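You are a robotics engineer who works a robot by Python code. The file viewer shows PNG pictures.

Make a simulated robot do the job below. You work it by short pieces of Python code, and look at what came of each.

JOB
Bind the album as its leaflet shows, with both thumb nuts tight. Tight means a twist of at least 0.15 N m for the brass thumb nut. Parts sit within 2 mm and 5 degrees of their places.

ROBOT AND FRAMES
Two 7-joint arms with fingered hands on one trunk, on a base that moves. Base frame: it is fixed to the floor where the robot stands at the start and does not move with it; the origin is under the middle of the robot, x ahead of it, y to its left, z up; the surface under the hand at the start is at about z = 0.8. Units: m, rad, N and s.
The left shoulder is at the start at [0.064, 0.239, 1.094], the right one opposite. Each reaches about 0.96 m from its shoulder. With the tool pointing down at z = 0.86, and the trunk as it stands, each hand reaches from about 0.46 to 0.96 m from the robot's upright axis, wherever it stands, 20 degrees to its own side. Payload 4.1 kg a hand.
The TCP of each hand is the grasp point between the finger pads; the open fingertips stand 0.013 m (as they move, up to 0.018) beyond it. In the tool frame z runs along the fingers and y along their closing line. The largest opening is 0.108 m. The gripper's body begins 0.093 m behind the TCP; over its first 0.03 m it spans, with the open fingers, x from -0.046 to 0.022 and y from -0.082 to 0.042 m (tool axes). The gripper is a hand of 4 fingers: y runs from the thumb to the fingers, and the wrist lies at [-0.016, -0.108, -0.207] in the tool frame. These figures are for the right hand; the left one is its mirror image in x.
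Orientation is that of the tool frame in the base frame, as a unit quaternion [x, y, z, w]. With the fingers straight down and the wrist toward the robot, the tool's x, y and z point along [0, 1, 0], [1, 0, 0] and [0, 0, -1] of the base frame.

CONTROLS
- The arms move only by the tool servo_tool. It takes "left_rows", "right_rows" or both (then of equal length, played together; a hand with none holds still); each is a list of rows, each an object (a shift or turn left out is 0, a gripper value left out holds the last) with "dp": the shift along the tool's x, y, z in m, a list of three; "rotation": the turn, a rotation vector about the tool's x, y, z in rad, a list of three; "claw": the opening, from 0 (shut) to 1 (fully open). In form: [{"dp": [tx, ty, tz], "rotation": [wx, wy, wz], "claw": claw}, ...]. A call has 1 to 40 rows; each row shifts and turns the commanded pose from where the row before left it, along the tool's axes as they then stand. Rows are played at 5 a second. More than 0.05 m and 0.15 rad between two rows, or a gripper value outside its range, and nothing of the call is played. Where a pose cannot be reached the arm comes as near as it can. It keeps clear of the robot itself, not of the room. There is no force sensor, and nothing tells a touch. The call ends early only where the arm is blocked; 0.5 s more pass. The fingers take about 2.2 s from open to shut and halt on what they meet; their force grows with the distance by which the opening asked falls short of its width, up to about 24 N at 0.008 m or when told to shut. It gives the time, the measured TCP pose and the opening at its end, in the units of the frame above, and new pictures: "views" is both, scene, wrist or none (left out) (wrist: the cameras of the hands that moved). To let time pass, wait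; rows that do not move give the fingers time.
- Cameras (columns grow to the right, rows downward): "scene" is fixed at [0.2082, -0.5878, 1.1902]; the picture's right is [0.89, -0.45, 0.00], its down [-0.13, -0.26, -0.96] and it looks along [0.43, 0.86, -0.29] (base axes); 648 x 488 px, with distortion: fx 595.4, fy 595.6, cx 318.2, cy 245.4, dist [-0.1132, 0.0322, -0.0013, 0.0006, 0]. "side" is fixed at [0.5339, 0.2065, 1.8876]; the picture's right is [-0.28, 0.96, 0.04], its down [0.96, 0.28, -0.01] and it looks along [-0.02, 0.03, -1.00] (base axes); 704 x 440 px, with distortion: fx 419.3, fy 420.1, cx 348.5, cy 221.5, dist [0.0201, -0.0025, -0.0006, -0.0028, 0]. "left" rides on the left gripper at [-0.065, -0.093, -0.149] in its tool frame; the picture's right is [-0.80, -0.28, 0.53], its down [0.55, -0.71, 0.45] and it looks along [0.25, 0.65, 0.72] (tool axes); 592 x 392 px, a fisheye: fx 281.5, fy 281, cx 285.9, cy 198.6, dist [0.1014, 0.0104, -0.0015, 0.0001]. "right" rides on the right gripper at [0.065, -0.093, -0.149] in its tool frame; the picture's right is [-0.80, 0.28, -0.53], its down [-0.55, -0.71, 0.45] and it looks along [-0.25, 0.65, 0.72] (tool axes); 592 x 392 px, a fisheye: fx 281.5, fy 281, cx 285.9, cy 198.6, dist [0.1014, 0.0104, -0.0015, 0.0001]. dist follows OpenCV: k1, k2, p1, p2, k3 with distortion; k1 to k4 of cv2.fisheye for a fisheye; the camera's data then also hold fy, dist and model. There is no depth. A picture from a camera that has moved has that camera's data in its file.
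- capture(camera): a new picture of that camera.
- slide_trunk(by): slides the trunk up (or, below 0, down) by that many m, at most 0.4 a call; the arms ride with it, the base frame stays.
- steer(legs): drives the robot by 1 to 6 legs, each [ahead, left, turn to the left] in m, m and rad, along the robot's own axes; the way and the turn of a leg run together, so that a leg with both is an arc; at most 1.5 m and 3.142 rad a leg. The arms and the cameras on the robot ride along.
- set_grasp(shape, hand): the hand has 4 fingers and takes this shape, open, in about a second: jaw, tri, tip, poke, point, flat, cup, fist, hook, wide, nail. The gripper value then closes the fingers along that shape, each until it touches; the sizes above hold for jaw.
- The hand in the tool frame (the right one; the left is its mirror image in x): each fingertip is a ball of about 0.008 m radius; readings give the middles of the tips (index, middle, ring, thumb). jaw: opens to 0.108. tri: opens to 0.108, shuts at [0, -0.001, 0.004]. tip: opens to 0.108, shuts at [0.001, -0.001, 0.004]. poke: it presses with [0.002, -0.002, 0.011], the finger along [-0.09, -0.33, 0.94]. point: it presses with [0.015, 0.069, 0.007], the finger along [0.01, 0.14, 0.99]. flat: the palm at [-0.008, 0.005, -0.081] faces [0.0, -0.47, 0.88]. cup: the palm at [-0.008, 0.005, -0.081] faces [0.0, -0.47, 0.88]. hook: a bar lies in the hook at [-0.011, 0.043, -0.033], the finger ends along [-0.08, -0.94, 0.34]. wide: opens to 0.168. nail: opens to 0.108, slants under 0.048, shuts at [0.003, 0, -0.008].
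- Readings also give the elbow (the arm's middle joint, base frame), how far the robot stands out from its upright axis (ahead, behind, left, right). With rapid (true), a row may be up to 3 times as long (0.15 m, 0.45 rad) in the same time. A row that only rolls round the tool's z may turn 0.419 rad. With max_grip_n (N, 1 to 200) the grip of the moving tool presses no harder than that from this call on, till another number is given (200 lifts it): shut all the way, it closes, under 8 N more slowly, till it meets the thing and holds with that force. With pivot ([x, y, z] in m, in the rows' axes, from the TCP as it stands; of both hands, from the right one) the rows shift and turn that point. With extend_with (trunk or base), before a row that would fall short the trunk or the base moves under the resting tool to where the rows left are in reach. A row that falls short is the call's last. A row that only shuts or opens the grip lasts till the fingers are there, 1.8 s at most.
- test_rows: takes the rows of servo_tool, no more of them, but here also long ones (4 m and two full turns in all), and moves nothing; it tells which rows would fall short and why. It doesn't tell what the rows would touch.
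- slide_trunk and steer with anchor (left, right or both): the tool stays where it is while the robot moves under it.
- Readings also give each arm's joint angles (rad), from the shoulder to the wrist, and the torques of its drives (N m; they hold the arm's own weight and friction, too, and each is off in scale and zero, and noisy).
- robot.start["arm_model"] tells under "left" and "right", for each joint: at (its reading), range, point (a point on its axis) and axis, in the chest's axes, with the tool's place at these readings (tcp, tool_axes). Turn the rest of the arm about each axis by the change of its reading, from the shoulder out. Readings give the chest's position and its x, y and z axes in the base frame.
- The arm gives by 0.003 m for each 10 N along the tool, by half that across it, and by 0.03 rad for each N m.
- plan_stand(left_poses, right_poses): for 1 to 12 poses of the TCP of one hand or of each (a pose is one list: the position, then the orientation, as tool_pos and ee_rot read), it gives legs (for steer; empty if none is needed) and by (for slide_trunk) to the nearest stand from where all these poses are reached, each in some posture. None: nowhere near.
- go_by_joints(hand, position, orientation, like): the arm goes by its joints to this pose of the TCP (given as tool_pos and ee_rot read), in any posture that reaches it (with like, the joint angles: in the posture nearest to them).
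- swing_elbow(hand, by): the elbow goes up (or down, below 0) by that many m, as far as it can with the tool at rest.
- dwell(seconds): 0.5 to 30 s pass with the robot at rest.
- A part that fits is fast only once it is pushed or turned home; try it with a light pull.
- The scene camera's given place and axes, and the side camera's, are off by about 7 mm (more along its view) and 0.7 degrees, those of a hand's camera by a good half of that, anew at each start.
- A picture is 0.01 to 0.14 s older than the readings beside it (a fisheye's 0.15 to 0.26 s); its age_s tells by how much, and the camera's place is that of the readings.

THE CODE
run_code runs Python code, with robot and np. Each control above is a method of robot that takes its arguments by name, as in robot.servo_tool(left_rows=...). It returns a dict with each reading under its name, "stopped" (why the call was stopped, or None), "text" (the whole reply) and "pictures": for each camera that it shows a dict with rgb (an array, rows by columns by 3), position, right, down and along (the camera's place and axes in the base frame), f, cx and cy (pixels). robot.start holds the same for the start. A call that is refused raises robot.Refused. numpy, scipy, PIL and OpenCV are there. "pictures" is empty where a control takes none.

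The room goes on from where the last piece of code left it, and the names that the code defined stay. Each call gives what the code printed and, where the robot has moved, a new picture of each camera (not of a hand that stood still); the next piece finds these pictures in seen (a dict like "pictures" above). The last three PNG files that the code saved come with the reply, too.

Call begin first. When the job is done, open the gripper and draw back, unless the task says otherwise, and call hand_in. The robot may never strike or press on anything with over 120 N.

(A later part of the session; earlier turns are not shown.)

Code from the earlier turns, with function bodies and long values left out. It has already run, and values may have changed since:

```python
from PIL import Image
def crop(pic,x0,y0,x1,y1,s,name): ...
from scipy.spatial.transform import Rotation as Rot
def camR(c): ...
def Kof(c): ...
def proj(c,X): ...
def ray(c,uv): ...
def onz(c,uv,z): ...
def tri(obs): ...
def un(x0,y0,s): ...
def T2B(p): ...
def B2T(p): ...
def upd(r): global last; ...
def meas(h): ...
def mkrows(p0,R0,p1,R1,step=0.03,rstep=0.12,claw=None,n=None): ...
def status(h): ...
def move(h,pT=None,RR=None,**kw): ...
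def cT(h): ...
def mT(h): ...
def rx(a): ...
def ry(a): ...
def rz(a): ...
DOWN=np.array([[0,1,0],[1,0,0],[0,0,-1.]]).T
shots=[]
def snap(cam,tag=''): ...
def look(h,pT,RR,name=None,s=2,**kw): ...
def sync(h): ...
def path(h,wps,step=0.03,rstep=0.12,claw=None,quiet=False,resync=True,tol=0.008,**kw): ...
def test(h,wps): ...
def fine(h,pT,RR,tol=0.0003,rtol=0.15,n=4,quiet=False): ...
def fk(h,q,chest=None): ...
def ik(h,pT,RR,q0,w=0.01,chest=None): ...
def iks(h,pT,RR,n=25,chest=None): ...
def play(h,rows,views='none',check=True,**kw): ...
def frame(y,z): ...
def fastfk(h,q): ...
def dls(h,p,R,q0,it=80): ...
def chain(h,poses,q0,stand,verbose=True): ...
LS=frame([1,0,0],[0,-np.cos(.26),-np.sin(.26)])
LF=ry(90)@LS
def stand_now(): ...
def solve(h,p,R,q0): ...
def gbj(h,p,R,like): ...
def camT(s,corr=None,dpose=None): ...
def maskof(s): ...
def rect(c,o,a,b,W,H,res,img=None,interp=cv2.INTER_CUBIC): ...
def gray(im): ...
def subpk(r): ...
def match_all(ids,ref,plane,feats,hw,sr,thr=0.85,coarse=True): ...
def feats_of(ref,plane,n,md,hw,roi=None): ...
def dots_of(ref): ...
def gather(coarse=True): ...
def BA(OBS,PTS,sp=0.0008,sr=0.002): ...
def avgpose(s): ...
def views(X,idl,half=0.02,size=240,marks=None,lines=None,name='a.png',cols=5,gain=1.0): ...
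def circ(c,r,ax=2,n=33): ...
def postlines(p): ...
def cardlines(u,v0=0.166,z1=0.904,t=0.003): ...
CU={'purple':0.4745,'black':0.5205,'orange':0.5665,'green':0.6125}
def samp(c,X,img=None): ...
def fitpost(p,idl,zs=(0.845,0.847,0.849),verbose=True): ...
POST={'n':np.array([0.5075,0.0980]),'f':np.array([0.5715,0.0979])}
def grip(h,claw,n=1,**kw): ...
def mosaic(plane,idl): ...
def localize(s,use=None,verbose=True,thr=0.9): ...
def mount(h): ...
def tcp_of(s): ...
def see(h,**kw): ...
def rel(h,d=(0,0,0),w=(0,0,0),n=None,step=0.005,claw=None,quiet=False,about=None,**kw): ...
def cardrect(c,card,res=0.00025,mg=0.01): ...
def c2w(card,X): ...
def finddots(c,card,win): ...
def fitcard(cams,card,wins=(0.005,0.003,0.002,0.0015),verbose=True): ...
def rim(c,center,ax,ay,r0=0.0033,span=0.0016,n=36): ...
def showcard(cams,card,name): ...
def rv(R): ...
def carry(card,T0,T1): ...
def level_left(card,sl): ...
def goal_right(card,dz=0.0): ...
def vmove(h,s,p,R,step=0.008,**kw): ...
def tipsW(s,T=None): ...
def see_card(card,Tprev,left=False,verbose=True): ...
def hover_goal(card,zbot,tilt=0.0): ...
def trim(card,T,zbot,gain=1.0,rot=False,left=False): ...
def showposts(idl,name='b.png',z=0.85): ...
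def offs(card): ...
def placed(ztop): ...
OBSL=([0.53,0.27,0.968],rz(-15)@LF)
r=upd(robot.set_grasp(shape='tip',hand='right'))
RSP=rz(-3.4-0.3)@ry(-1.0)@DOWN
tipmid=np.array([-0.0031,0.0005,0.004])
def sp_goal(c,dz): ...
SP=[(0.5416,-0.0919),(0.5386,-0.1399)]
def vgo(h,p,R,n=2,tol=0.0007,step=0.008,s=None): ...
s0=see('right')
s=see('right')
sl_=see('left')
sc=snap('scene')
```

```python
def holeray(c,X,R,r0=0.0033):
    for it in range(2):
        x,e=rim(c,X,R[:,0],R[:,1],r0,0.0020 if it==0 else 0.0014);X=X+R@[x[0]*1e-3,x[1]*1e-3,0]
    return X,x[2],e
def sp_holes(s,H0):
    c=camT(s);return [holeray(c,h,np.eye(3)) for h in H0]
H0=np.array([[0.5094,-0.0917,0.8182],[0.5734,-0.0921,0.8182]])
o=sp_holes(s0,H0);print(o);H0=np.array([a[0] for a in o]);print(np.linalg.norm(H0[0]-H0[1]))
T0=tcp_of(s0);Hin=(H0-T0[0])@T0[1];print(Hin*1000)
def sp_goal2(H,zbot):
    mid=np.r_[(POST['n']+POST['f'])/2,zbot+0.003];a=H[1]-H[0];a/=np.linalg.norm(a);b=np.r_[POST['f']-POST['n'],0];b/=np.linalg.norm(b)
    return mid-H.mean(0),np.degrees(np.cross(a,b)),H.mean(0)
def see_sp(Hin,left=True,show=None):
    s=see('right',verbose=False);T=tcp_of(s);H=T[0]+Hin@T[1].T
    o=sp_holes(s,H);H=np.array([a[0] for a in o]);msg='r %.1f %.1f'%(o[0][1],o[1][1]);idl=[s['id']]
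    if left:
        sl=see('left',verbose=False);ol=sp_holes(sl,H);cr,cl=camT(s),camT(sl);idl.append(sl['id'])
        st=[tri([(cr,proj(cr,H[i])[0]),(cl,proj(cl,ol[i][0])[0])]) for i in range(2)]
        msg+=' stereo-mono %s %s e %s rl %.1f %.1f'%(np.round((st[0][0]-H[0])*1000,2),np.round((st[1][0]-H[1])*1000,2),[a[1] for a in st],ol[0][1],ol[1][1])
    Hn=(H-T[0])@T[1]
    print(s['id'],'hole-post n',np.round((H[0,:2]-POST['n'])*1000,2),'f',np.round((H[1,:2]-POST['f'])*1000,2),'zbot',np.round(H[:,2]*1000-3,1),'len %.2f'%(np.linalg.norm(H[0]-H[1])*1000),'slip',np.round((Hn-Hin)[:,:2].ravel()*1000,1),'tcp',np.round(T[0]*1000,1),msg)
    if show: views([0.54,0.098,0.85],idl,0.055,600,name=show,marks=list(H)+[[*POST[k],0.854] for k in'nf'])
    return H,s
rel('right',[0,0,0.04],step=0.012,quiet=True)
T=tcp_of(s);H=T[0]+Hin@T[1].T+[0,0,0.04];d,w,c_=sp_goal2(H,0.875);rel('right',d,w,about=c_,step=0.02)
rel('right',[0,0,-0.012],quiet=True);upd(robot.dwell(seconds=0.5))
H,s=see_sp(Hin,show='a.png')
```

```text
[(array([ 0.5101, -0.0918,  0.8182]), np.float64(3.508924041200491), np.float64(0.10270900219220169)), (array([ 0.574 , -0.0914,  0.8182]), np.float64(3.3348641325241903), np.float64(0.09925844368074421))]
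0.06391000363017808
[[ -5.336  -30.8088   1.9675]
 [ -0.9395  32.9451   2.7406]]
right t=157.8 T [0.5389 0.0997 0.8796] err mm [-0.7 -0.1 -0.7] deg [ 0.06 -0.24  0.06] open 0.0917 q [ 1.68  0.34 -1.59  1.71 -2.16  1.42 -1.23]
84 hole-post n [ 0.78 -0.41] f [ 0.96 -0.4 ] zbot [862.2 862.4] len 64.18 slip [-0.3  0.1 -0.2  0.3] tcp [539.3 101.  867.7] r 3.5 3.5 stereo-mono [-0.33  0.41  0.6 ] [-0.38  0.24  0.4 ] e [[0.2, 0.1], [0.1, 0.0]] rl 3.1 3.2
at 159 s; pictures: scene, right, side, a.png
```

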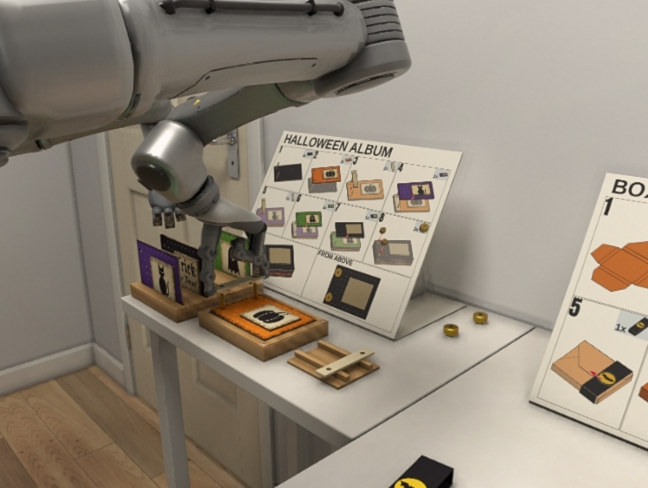

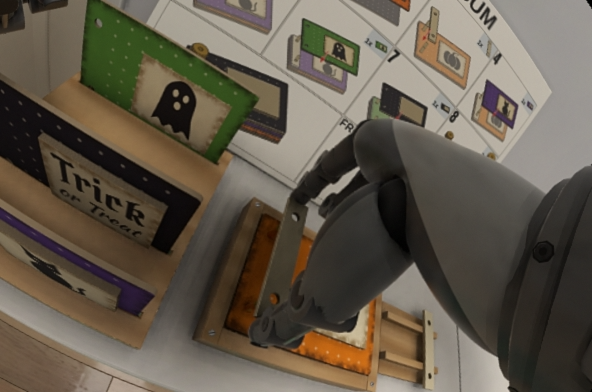

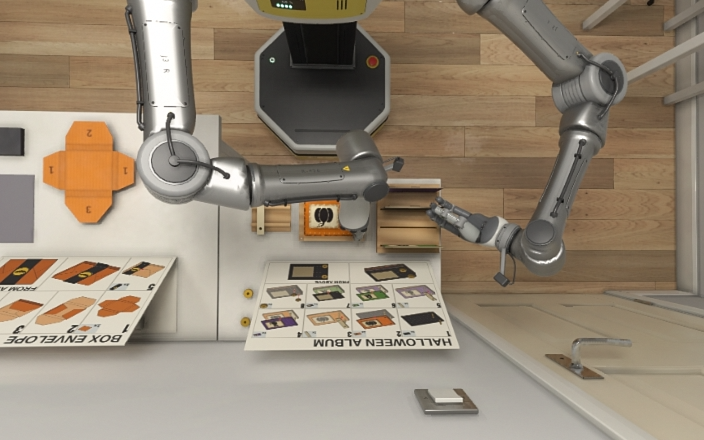

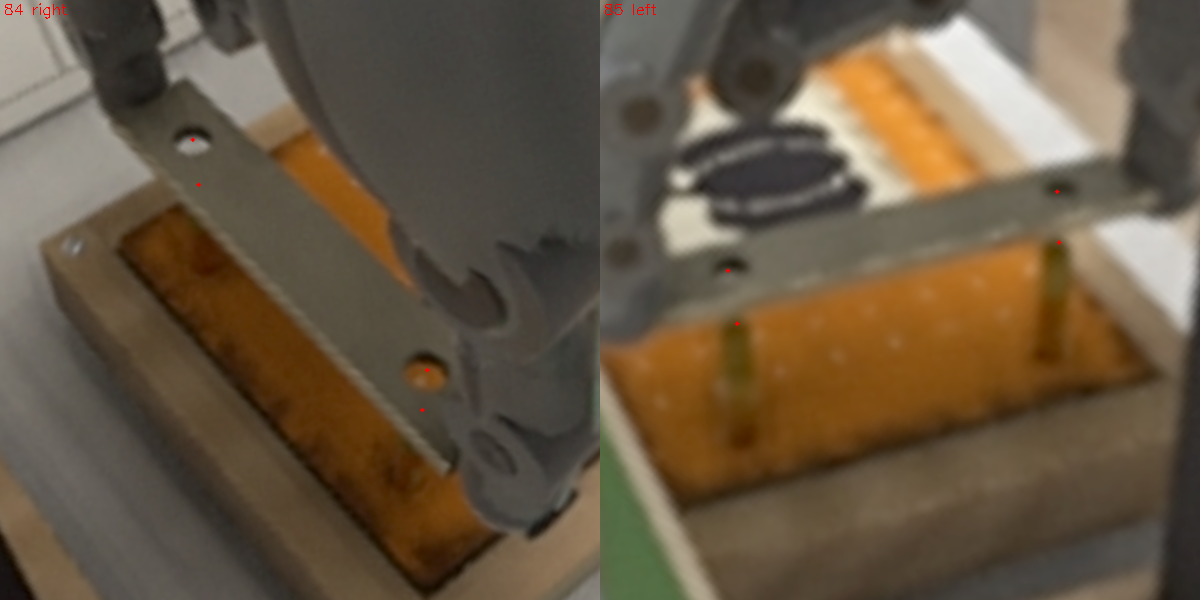

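```python
def sp_rescale(H,s):
    c=camT(s);k=0.064/np.linalg.norm(H[0]-H[1]);H=c['position']+(H-c['position'])*k;T=tcp_of(s);return H,(H-T[0])@T[1]
H,Hin=sp_rescale(H,s)
def sp_trim(H,zbot,gain=0.7,show=None,left=False):
    d,w,c_=sp_goal2(H,zbot);d[:2]*=gain;w[np.abs(w)<0.25]=0
    print('cmd',np.round(d*1000,2),np.round(w,2));rel('right',d,w,about=c_,quiet=True,step=0.002);upd(robot.dwell(seconds=0.5))
    return see_sp(Hin,left=left or bool(show),show=show)
def sp_off(H): return max(np.linalg.norm(H[i,:2]-POST[k]) for i,k in enumerate('nf'))*1000
H,s=sp_trim(H,0.8565)
for i in range(3):
    if sp_off(H)<0.5: break
    H,s=sp_trim(H,0.856,0.6)
H,s=sp_trim(H,0.852,0.5,show='a.png')
```

```text
cmd [-0.43  0.14 -6.26] [0. 0. 0.]
86 hole-post n [ 0.37 -0.02] f [ 0.41 -1.18] zbot [856.7 856.9] len 64.05 slip [ 0.5  0.9 -0.7  1. ] tcp [538.1 100.8 861.7] r 3.5 3.4
cmd [-0.23  0.36 -0.76] [0.   0.   1.03]
87 hole-post n [ 0.43 -0.32] f [0.02 0.48] zbot [855.9 856. ] len 63.60 slip [0.4 0.7 0.  0.3] tcp [538.4 101.1 860.9] r 3.6 3.6
cmd [-0.14 -0.05  0.02] [ 0.    0.   -0.71]
88 hole-post n [ 0.72 -0.03] f [0.28 0.27] zbot [855.9 856. ] len 63.56 slip [0.3 0.7 0.  0.3] tcp [538.7 101.2 860.9] r 3.5 3.6
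cmd [-0.3  -0.07  0.04] [ 0.    0.   -0.27]
89 hole-post n [-0.65 -0.02] f [-0.96 -0.45] zbot [856.1 856.1] len 63.69 slip [ 0.3  0.7 -0.1  0.4] tcp [537.3 100.9 861. ] r 3.5 3.6
cmd [ 0.4   0.12 -4.08] [0.   0.   0.39]
90 hole-post n [0.13 0.09] f [ 0.18 -0.14] zbot [852.  851.9] len 64.04 slip [ 0.3  0.7 -0.5  0.8] tcp [538.1 101.3 856.8] r 3.6 3.5 stereo-mono [ 0.05 -0.05 -0.21] [-0.24  0.25 -0.02] e [[0.1, 0.0], [0.4, 0.2]] rl 3.1 3.0
at 166 s; pictures: scene, right, side, a.png
```

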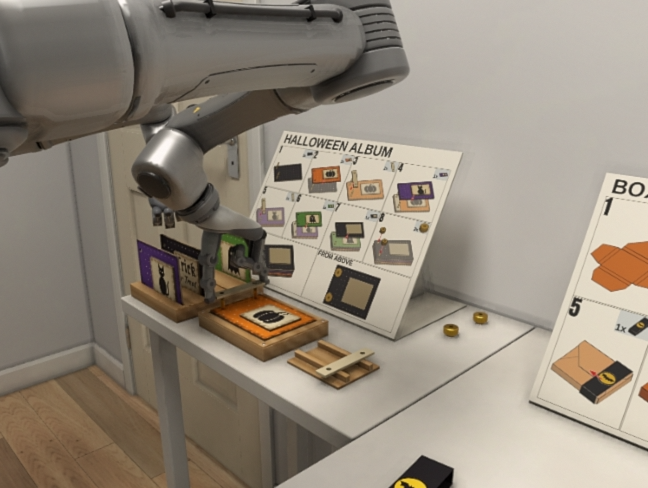

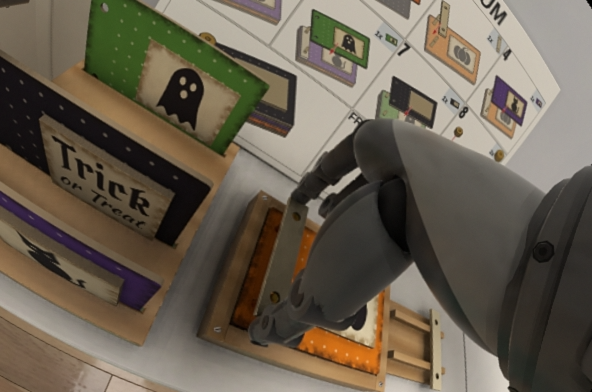

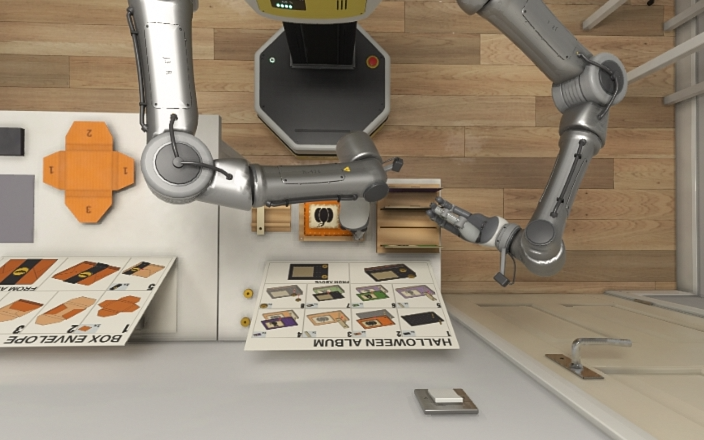

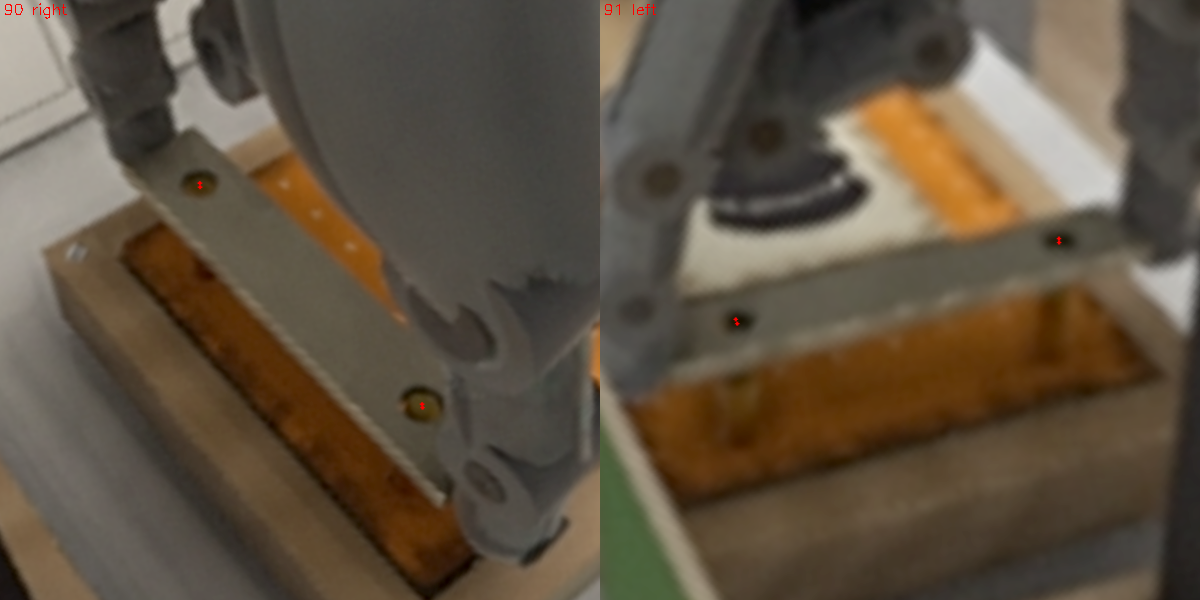

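```python
print(tipsW(s)[[0,3]])
rel('right',[0,0,-0.007],step=0.002,quiet=True);upd(robot.dwell(seconds=0.5))
s=see('right',verbose=False);T=tcp_of(s);print(T[0],tipsW(s)[[0,3]])
dz=0.8362-tipsW(s)[[0,3],2].min()
rel('right',[0.6*(0.5381-T[0][0]),0.6*(0.1013-T[0][1]),dz],step=0.002,quiet=True);upd(robot.dwell(seconds=0.5))
s=see('right',verbose=False);T=tcp_of(s);print(T[0],tipsW(s)[[0,3]]);sl_=see('left')
views([0.54,0.098,0.84],[s['id'],sl_['id']],0.06,600,name='a.png',marks=T[0]+Hin@T[1].T)
```

```text
[[0.5911 0.0974 0.8528]
 [0.487  0.099  0.8538]]
[0.538  0.1004 0.8498] [[0.5911 0.0964 0.8457]
 [0.4869 0.0981 0.8467]]
[0.539  0.1007 0.841 ] [[0.5925 0.0981 0.8373]
 [0.4864 0.098  0.8374]]
loc left 94 {'leaf': 56} d mm [ 0.36 -0.21 -0.51] mrad [-1.4  0.2  1.2] med px 0.10 sd [0.09 0.13 0.17]
at 169 s; pictures: scene, right, side, a.png
```

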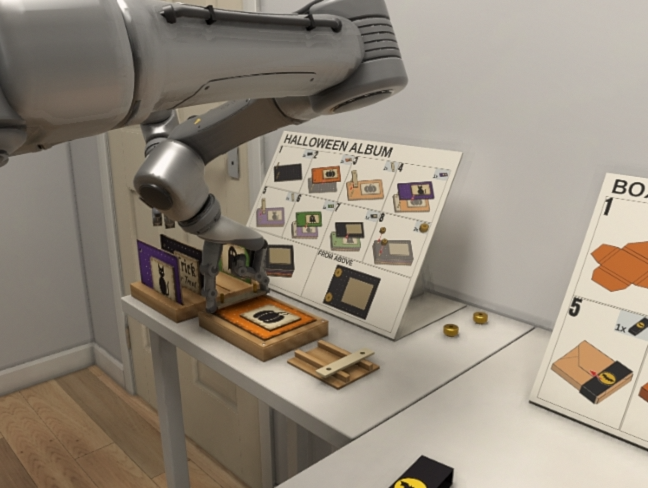

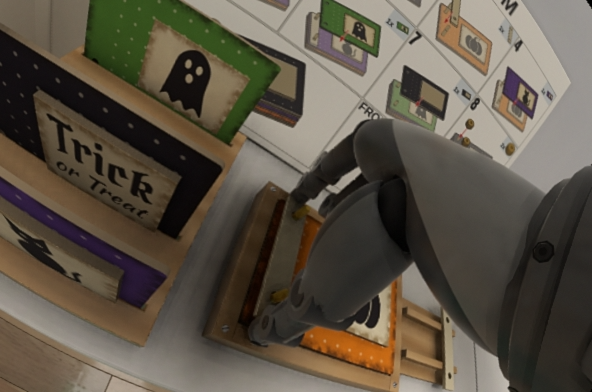

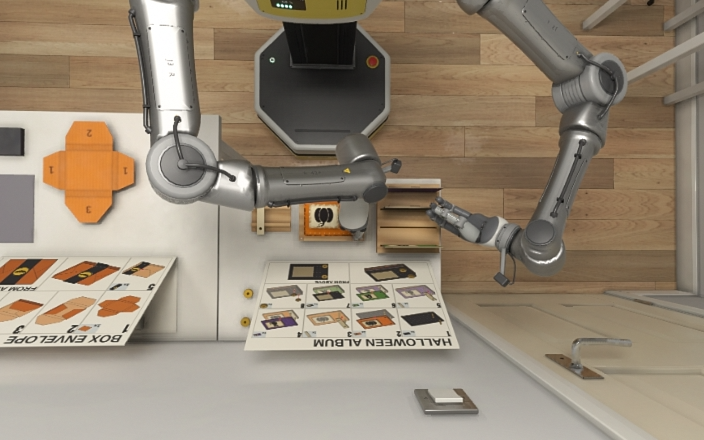

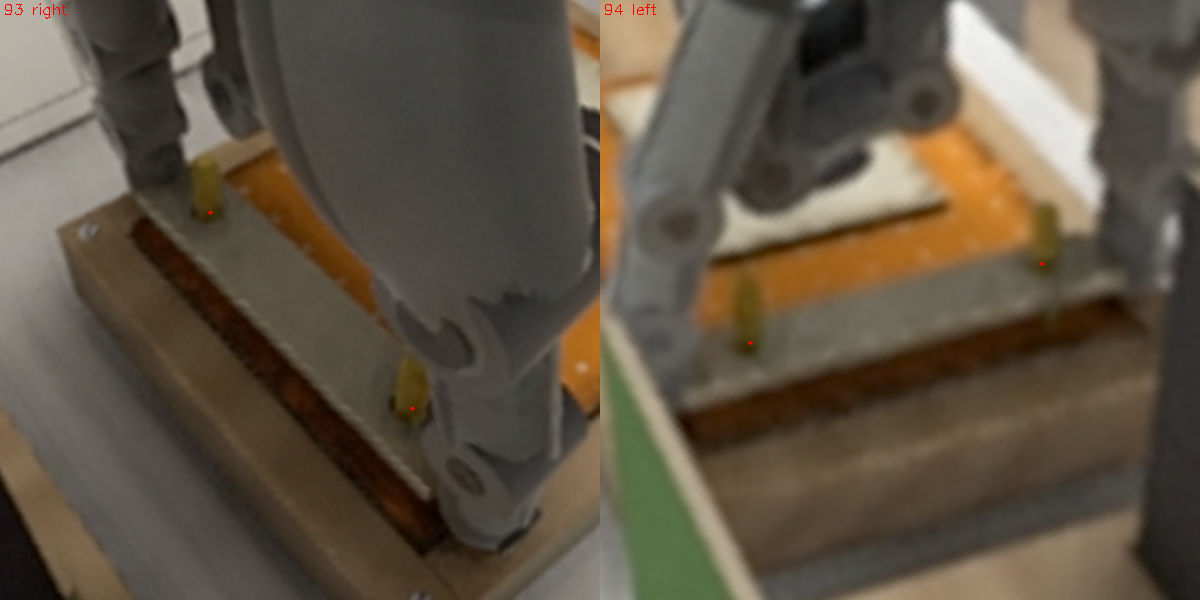

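```python
rel('right',[-0.0003,0,-0.002],quiet=True)
grip('right',1.0,2)
rel('right',[0,0,0.04],step=0.006,quiet=True)
move('right',[0.54,0.0,0.90],DOWN,step=0.02);upd(robot.dwell(seconds=0.5))
s=see('right');sl_=see('left');sc=snap('scene')
def splines(z,t=0.003): return [np.array([[.5395+a*.047,.098+b*.009,zz] for a,b in((1,1),(1,-1),(-1,-1),(-1,1),(1,1))]) for zz in(z,)]
views([0.54,0.098,0.835],[s['id'],sl_['id'],sc['id']],0.06,500,name='a.png',lines=splines(0.8308))
```

```text
right open 0.1052 tips [[1.4, 61.2, 2.9], [-10.4, -4.3, -51.6], [-27.0, -6.9, -60.1], [-7.6, -61.6, 1.8]]
right t=175.3 T [0.5396 0.0004 0.8998] err mm [-0.4  0.4 -0.2] deg [ 0.21 -0.28 -0.24] open 0.1051 q [ 1.68  0.63 -1.63  1.96 -2.18  1.32 -1.3 ]
loc right 95 {'leaf': 78, 'scr': 3} d mm [-0.91  0.43  0.39] mrad [-0.3  0.8  1.7] med px 0.05 sd [0.07 0.11 0.18]
loc left 96 {'leaf': 56} d mm [ 0.34 -0.24 -0.45] mrad [-1.6 -0.3  1.7] med px 0.08 sd [0.09 0.13 0.17]
at 176 s; pictures: scene, right, side, a.png
```

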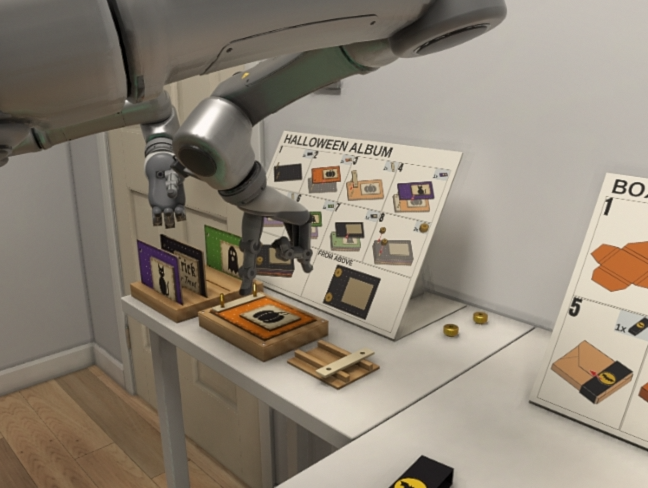

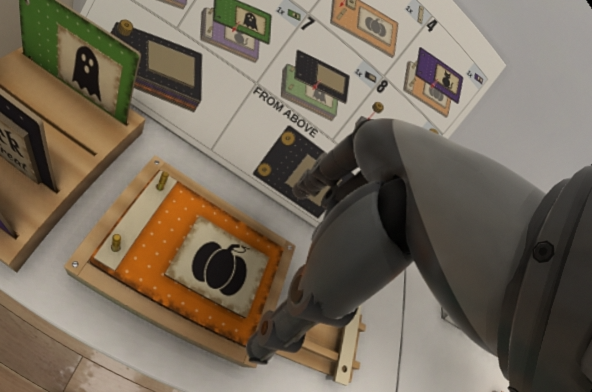

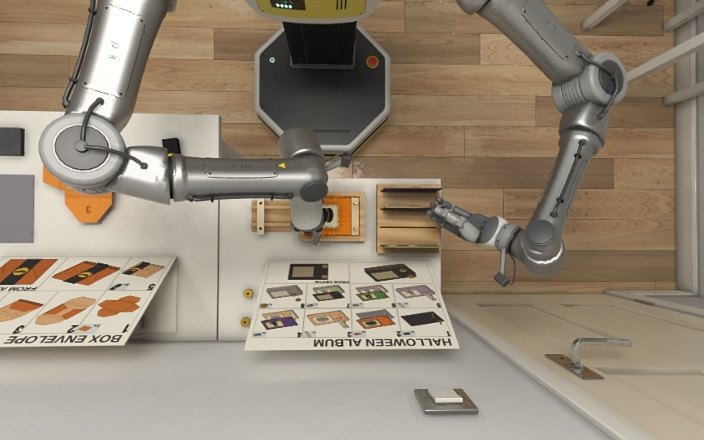

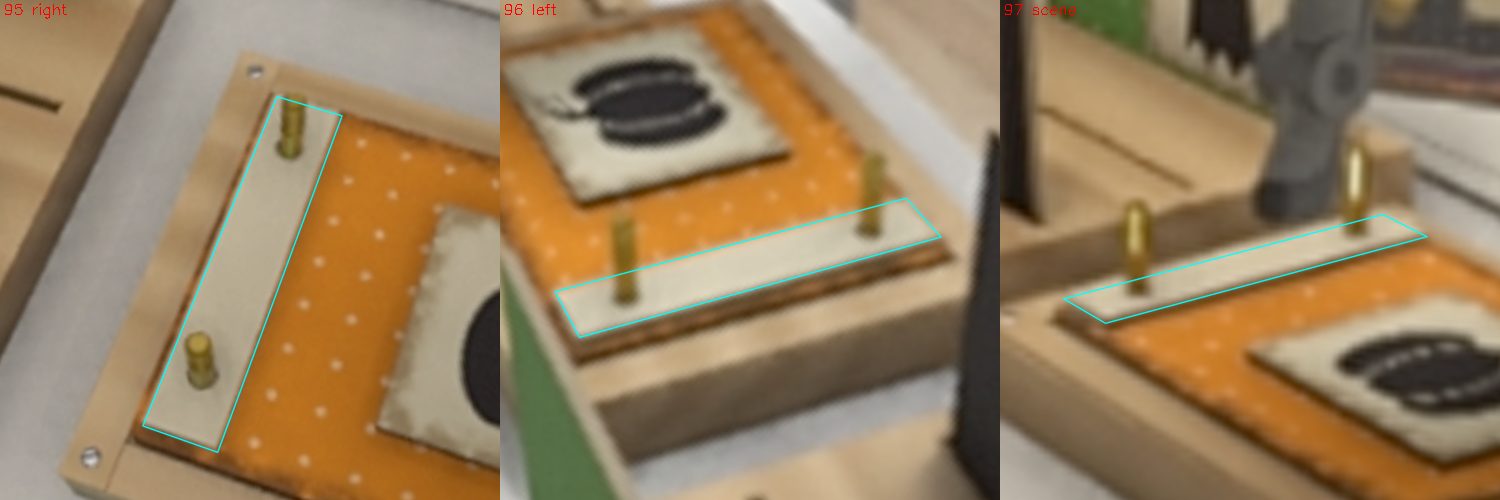

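```python
def right_wait():
    move('right',[0.54,-0.08,1.05],DOWN,step=0.03)
    r=upd(robot.set_grasp(shape='jaw',hand='right'))
def left_to_card(name):
    u=CU[name]+0.0005
    W=[([0.54,0.37,1.0],ry(45)@LS),([u,0.39,0.95],LS),([u,0.34,0.868],LS)]
    path('left',W,claw=0.15);upd(robot.dwell(seconds=0.5))
    s=vgo('left',np.array([u,0.325,0.866]),LS,n=1)
    s=vgo('left',np.array([u,0.2905,0.866]),LS,n=2,s=s,tol=0.001)
    views([u,0.295,0.865],[s['id'],snap('side')['id']],0.06,600,lines=cardlines(CU[name]),name='a.png');return s
right_wait()
s=left_to_card('purple')
```

```text
right t=177.4 T [ 0.5387 -0.0773  1.0502] err mm [-1.3  2.7  0.2] deg [-0.18 -0.14  0.17] open 0.1051 q [ 1.86  0.98 -1.52  2.06 -1.88  1.31 -1.59]
left t=182.5 T [0.4734 0.3392 0.8695] err mm [-1.6 -0.8  1.5] deg [-0.08  0.13 -0.08] open 0.0157 q [-0.24  0.84  0.21  1.98  2.02 -0.89  0.27]
vgo off mm [ 0.34 -0.55 -1.14] deg [ 0.09 -0.19 -0.02]
vgo off mm [ 0.16 -0.13  0.39] deg [-0.32  0.22  0.01]
at 187 s; pictures: scene, right, left, side, a.png
```

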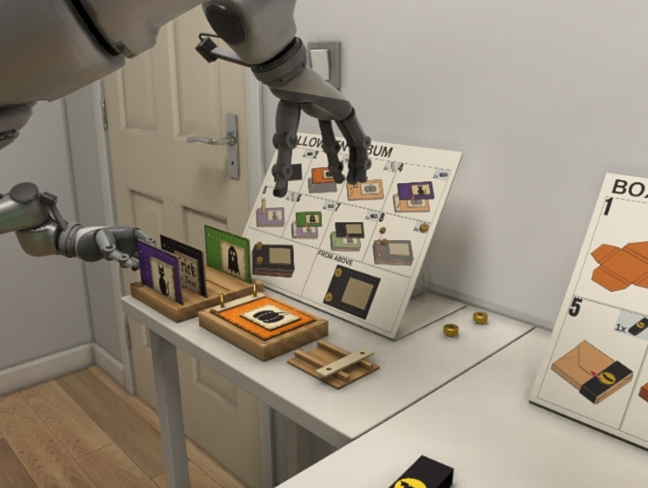

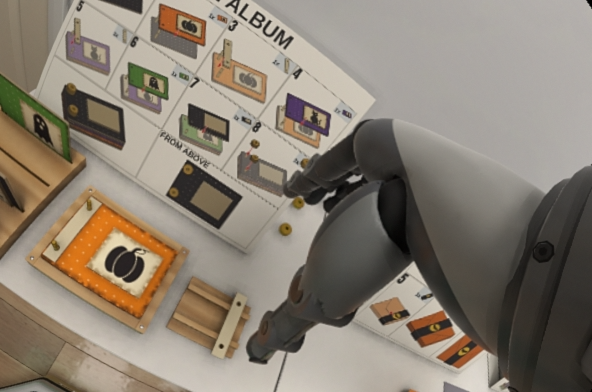

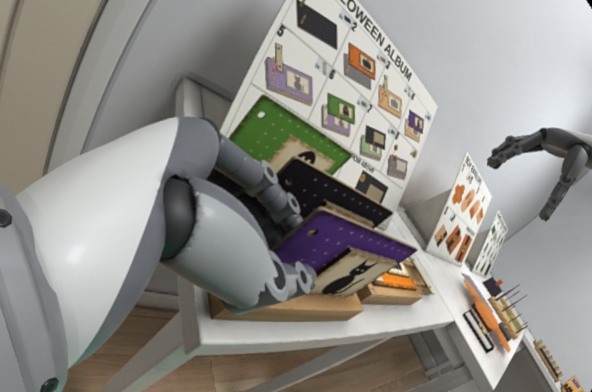

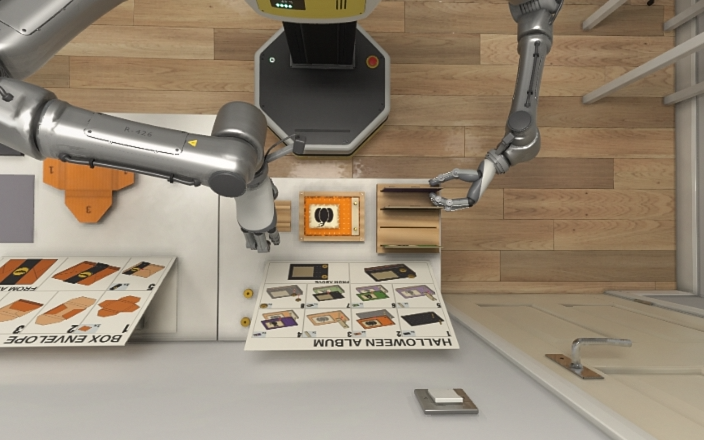

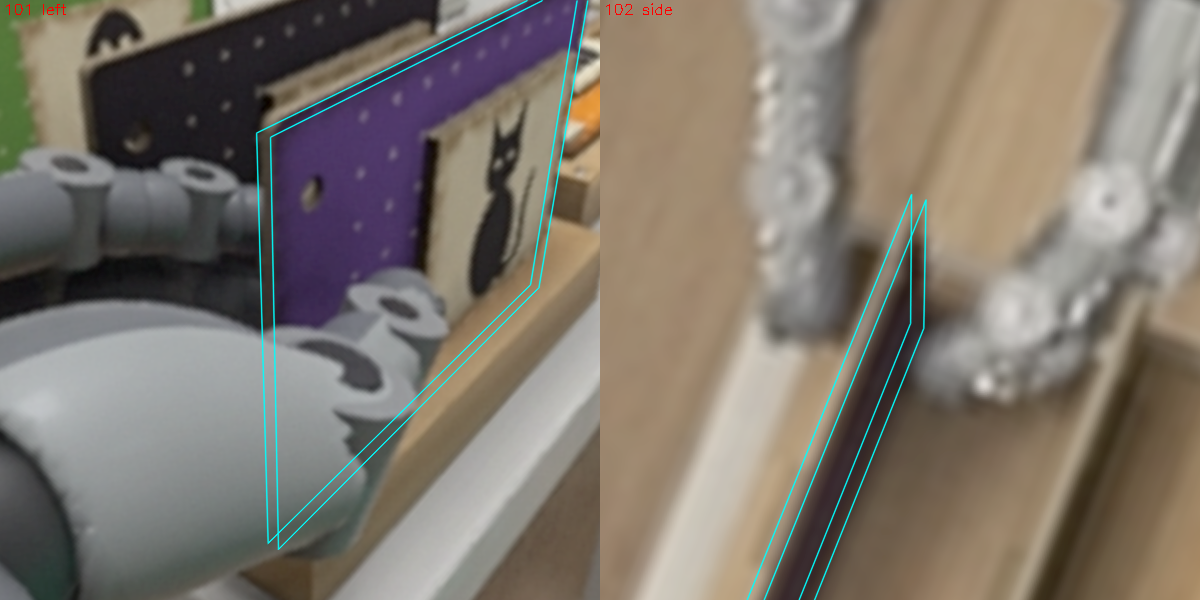

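```python
def left_lift():
    grip('left',0.0,1,max_grip_n=14);grip('left',0.0,2)
    rel('left',[0,0,0.028],step=0.004,quiet=True)
    rel('left',[0,0,0.107],step=0.015)
def left_present():
    path('left',[([0.54,0.22,1.0],ry(45)@LS),([0.552,0.10,0.985],ry(-2.7)@rx(-2.3)@rz(1)@LF)],step=0.02,rstep=0.08)
    path('right',[([0.54,0.03,1.035],DOWN)],claw=1.0);upd(robot.dwell(seconds=0.5))
    sr=see('right');sl=see('left');return sr,sl
CARD_IN_LEFT=None
T0=tcp_of(shots[36]);c0=(np.array([0.5421,0.046,0.9841]),Rot.from_rotvec(np.radians([2.56,3.14,-1.05])).as_matrix())
REF_L=(c0,T0)
left_lift()
sr_,sl_=left_present()
card=carry(REF_L[0],REF_L[1],tcp_of(sl_))
card=fitcard([camT(sr_)],card);fitcard([camT(sl_)],card);card=fitcard([camT(sr_),camT(sl_)],card)
showcard([camT(sr_),camT(sl_)],card,'a.png')
```

```text
left open 0.0 tips [[-8.9, 5.3, 4.5], [10.0, 8.2, 4.5], [28.0, 7.3, 1.3], [-0.9, -8.3, 2.6]]
left open 0.0 tips [[-7.9, 5.9, 4.2], [10.1, 7.4, 3.9], [28.1, 7.8, 0.6], [-1.8, -7.6, 2.4]]
left t=193.1 T [0.4764 0.2887 1.    ] err mm [ 0.2 -1.8 -0.9] deg [-0.12 -0.02 -0.14] open 0.0 q [-0.22  1.04  0.25  2.3   1.88 -0.69  0.74]
left t=197.8 T [0.5522 0.0997 0.9851] err mm [ 0.2 -0.3  0.1] deg [ 0.23 -0.27  0.06] open 0.0 q [ 0.73  0.99 -0.58  1.96  2.   -1.23  2.18]
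right t=199.1 T [0.5409 0.0258 1.0349] err mm [ 0.9 -4.2 -0.1] deg [0.12 0.23 0.08] open 0.1056 q [ 1.9   0.69 -1.51  1.9  -1.87  1.36 -1.47]
loc right 103 {'leaf': 99, 'scr': 2} d mm [-0.07 -1.32  0.17] mrad [ 0.5 -1.4  0.7] med px 0.06 sd [0.13 0.15 0.21]
loc left 104 {'leaf': 71} d mm [-0.72  0.82 -0.36] mrad [-1.  -0.8  1.3] med px 0.07 sd [0.06 0.07 0.09]
card [0.5422 0.0459 0.9897] rot deg [-2.88  1.9  -0.66] n [28] med px 0.09 sd [0.08 0.03 0.17]
card [0.5424 0.0467 0.9894] rot deg [-3.05  2.1  -0.94] n [25] med px 0.13 sd [0.08 0.15 0.08]
card [0.5424 0.0459 0.9893] rot deg [-3.19  2.15 -0.72] n [28, 25] med px 0.30 sd [0.03 0.03 0.04]
at 200 s; pictures: scene, right, left, side, a.png
```

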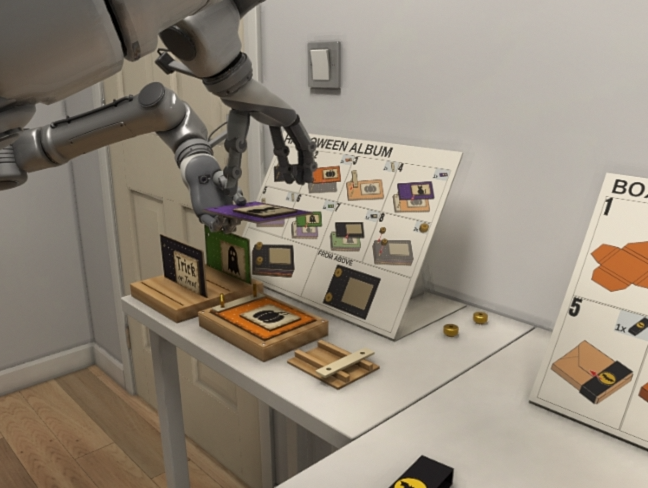

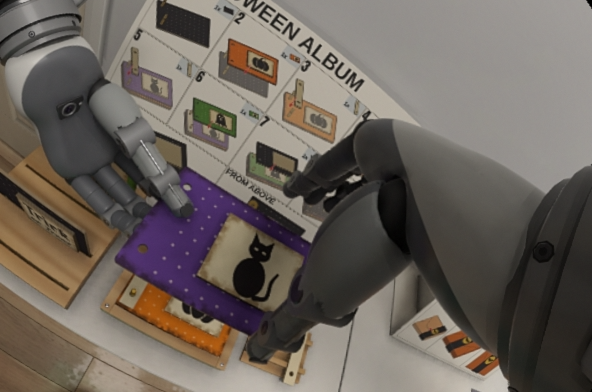

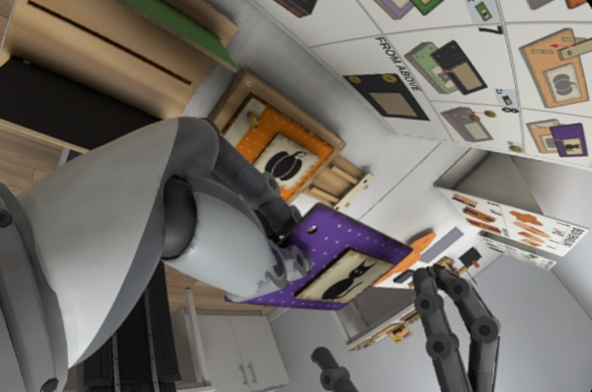

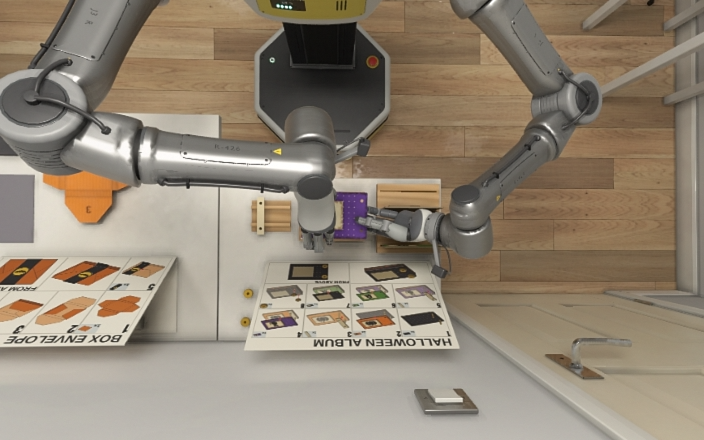

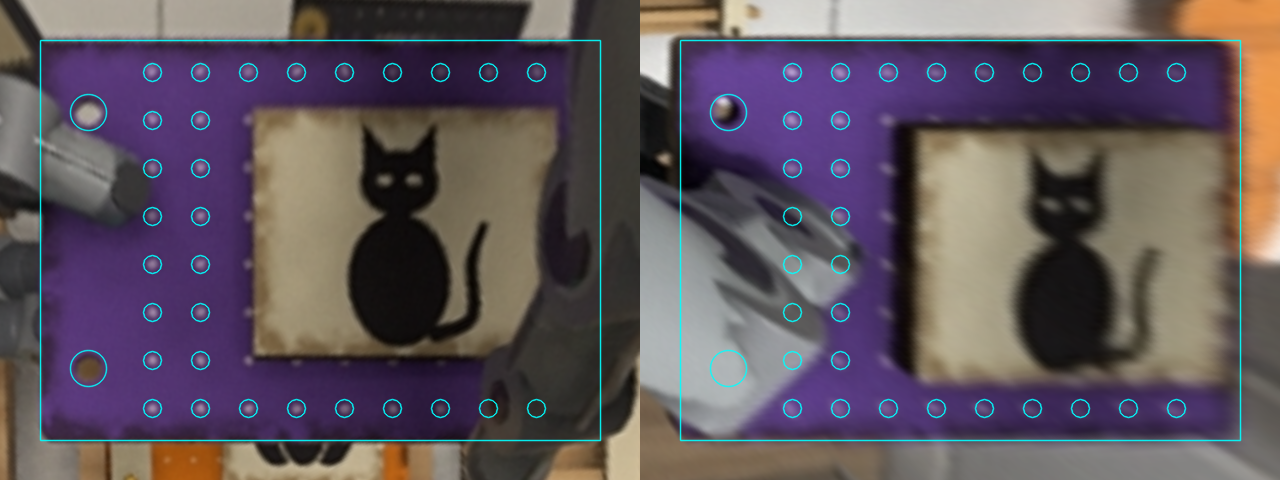

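```python
RINH=Rot.from_rotvec(np.radians([-6.8,-1.0,-0.3])).as_matrix()@DOWN
def goal_right(card,dz=0.0):
    R=card[1]@RINH;return c2w(card,[0,-0.003,-0.00125+dz])[0]-R@np.array([-0.008,0.0005,0.0033]),R
def take_card(card,sl):
    card,sl,sr=level_left(card,sl)
    p,R=goal_right(card,0.016);vmove('right',sr,p,R,claw=1.0,quiet=True);upd(robot.dwell(seconds=0.5))
    sr=see('right',verbose=False);card=fitcard([camT(sr)],card)
    p,R=goal_right(card,0.016);print('off',(tcp_of(sr)[0]-p)*1000)
    p,R=goal_right(card);vmove('right',sr,p,R,step=0.004,quiet=True);upd(robot.dwell(seconds=0.5))
    sr=see('right',verbose=False);card=fitcard([camT(sr)],card)
    p,R=goal_right(card);off=tcp_of(sr)[0]-p;print('off',off*1000)
    if np.abs(off).max()>0.0009:
        rel('right',-0.7*off,quiet=True);upd(robot.dwell(seconds=0.5));sr=see('right',verbose=False);card=fitcard([camT(sr)],card)
        print('off',(tcp_of(sr)[0]-goal_right(card)[0])*1000)
    print((tipsW(sr)-card[0])@card[1]*1000)
    sl=see('left',verbose=False);views(card[0],[sr['id'],sl['id']],0.08,600,marks=tipsW(sr),name='a.png')
    return card,sr,sl
card,sr_,sl_=take_card(card,sl_)
```

```text
left t=200.9 T [0.5527 0.1018 0.9886] err mm [1.3 1.6 0.2] deg [ 0.09 -0.12  0.1 ] open 0.0 q [ 0.76  1.02 -0.59  2.01  1.95 -1.22  2.23]
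loc left 105 {'leaf': 76} d mm [-0.03  0.32 -0.6 ] mrad [-1.7 -2.1  1. ] med px 0.06 sd [0.06 0.07 0.09]
loc right 106 {'leaf': 98, 'scr': 2} d mm [ 0.06 -0.82  0.15] mrad [ 0.3 -1.   0.9] med px 0.07 sd [0.13 0.15 0.2 ]
card [0.5428 0.0467 0.9899] rot deg [ 0.34  0.01 -0.01] n [29, 25] med px 0.18 sd [0.03 0.03 0.04]
card [0.5432 0.0467 0.989 ] rot deg [ 2.18 -1.47  0.71] n [22] med px 0.10 sd [0.1  0.08 0.15]
off [-1.0126  2.6045  1.232 ]
card [0.542  0.0469 0.9879] rot deg [ 3.22 -0.99 -0.11] n [23] med px 0.09 sd [0.09 0.06 0.11]
off [1.3266 1.1416 0.7596]
card [0.5428 0.0465 0.9882] rot deg [ 2.93 -1.1   0.64] n [23] med px 0.08 sd [0.09 0.06 0.12]
off [-0.7621 -0.6496 -0.2996]
[[ 60.122   11.8849  -1.6902]
 [ 60.5131  -6.3783  -0.189 ]
 [ 60.3916 -22.423    6.6588]
 [-62.8783  -2.8357  -1.3762]]
at 207 s; pictures: scene, right, left, side, a.png
```

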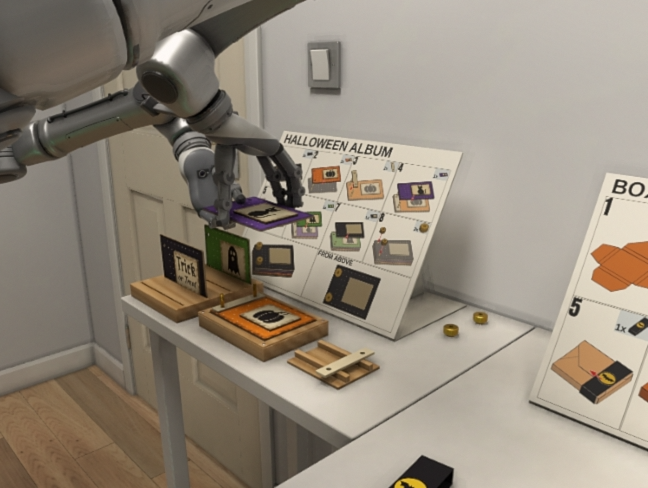

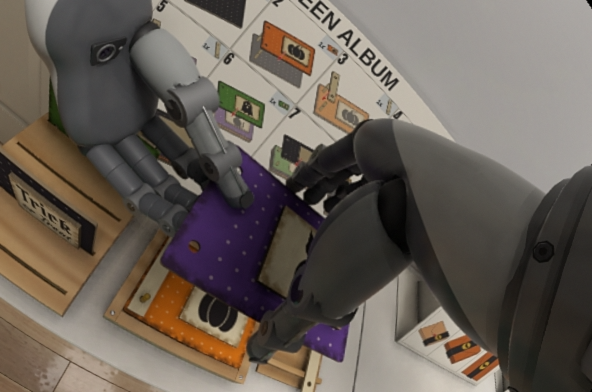

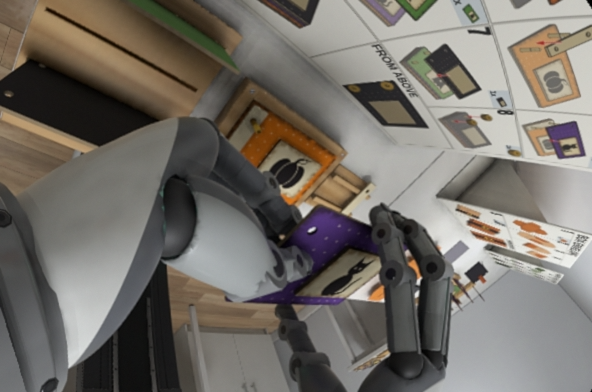

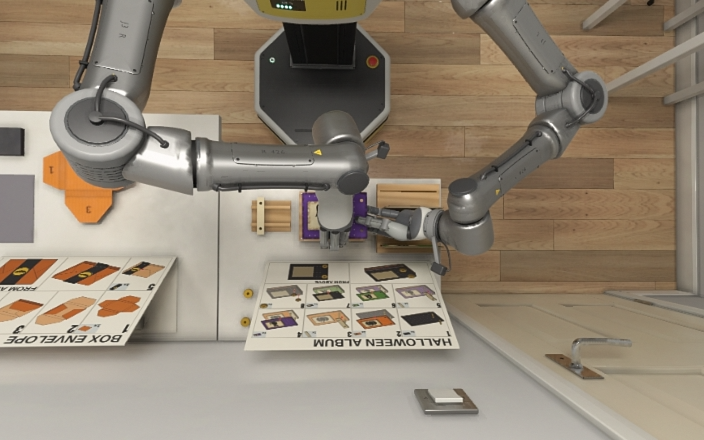

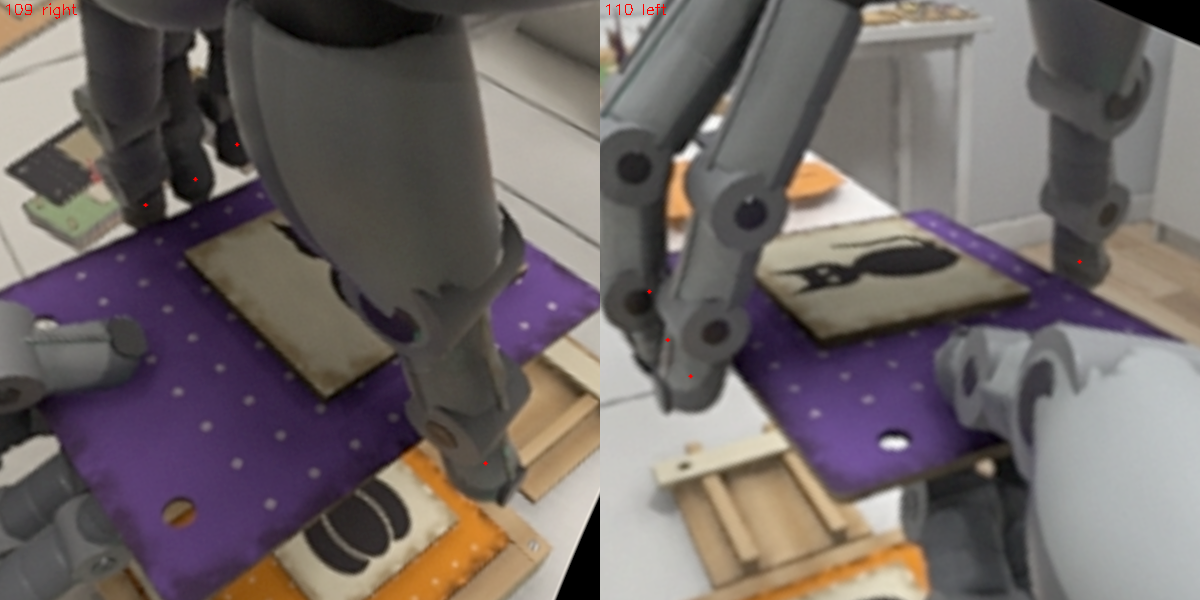

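```python
RINH=Rot.from_rotvec(np.radians([5.5,0.0,-0.3])).as_matrix()@DOWN
def settle_right(card,sr,n=2):
    for i in range(n):
        p,R=goal_right(card);T=tcp_of(sr);off=T[0]-p;w=rv(R@T[1].T)
        print('off',np.round(off*1000,1),np.round(w,1))
        if np.abs(off).max()<0.0008 and np.abs(w).max()<1.2: break
        rel('right',-off*(1 if np.abs(off).max()>0.002 else 0.7),w,quiet=True,step=0.004);upd(robot.dwell(seconds=0.5));sr=see('right',verbose=False);card=fitcard([camT(sr)],card)
    print(np.round((tipsW(sr)-card[0])@card[1]*1000,1));return card,sr
card,sr_=settle_right(card,sr_)
sl_=see('left',verbose=False);views(card[0],[sr_['id'],sl_['id']],0.08,600,marks=tipsW(sr_),name='a.png')
```

```text
off [-0.8  0.1 -2. ] [13.   1.4  0.4]
card [0.5427 0.0472 0.9879] rot deg [ 2.86 -1.23  0.64] n [23] med px 0.10 sd [0.1  0.04 0.13]
off [-0.3  0.  -1. ] [ 0.1 -0.3  0.1]
card [0.543  0.0467 0.9879] rot deg [ 2.78 -1.44  0.76] n [23] med px 0.07 sd [0.08 0.03 0.11]
[[ 61.   12.2  -0.2]
 [ 61.3  -6.   -2.8]
 [ 61.3 -23.1   0.3]
 [-62.1  -2.4  -0.7]]
at 210 s; pictures: scene, right, side, a.png
```

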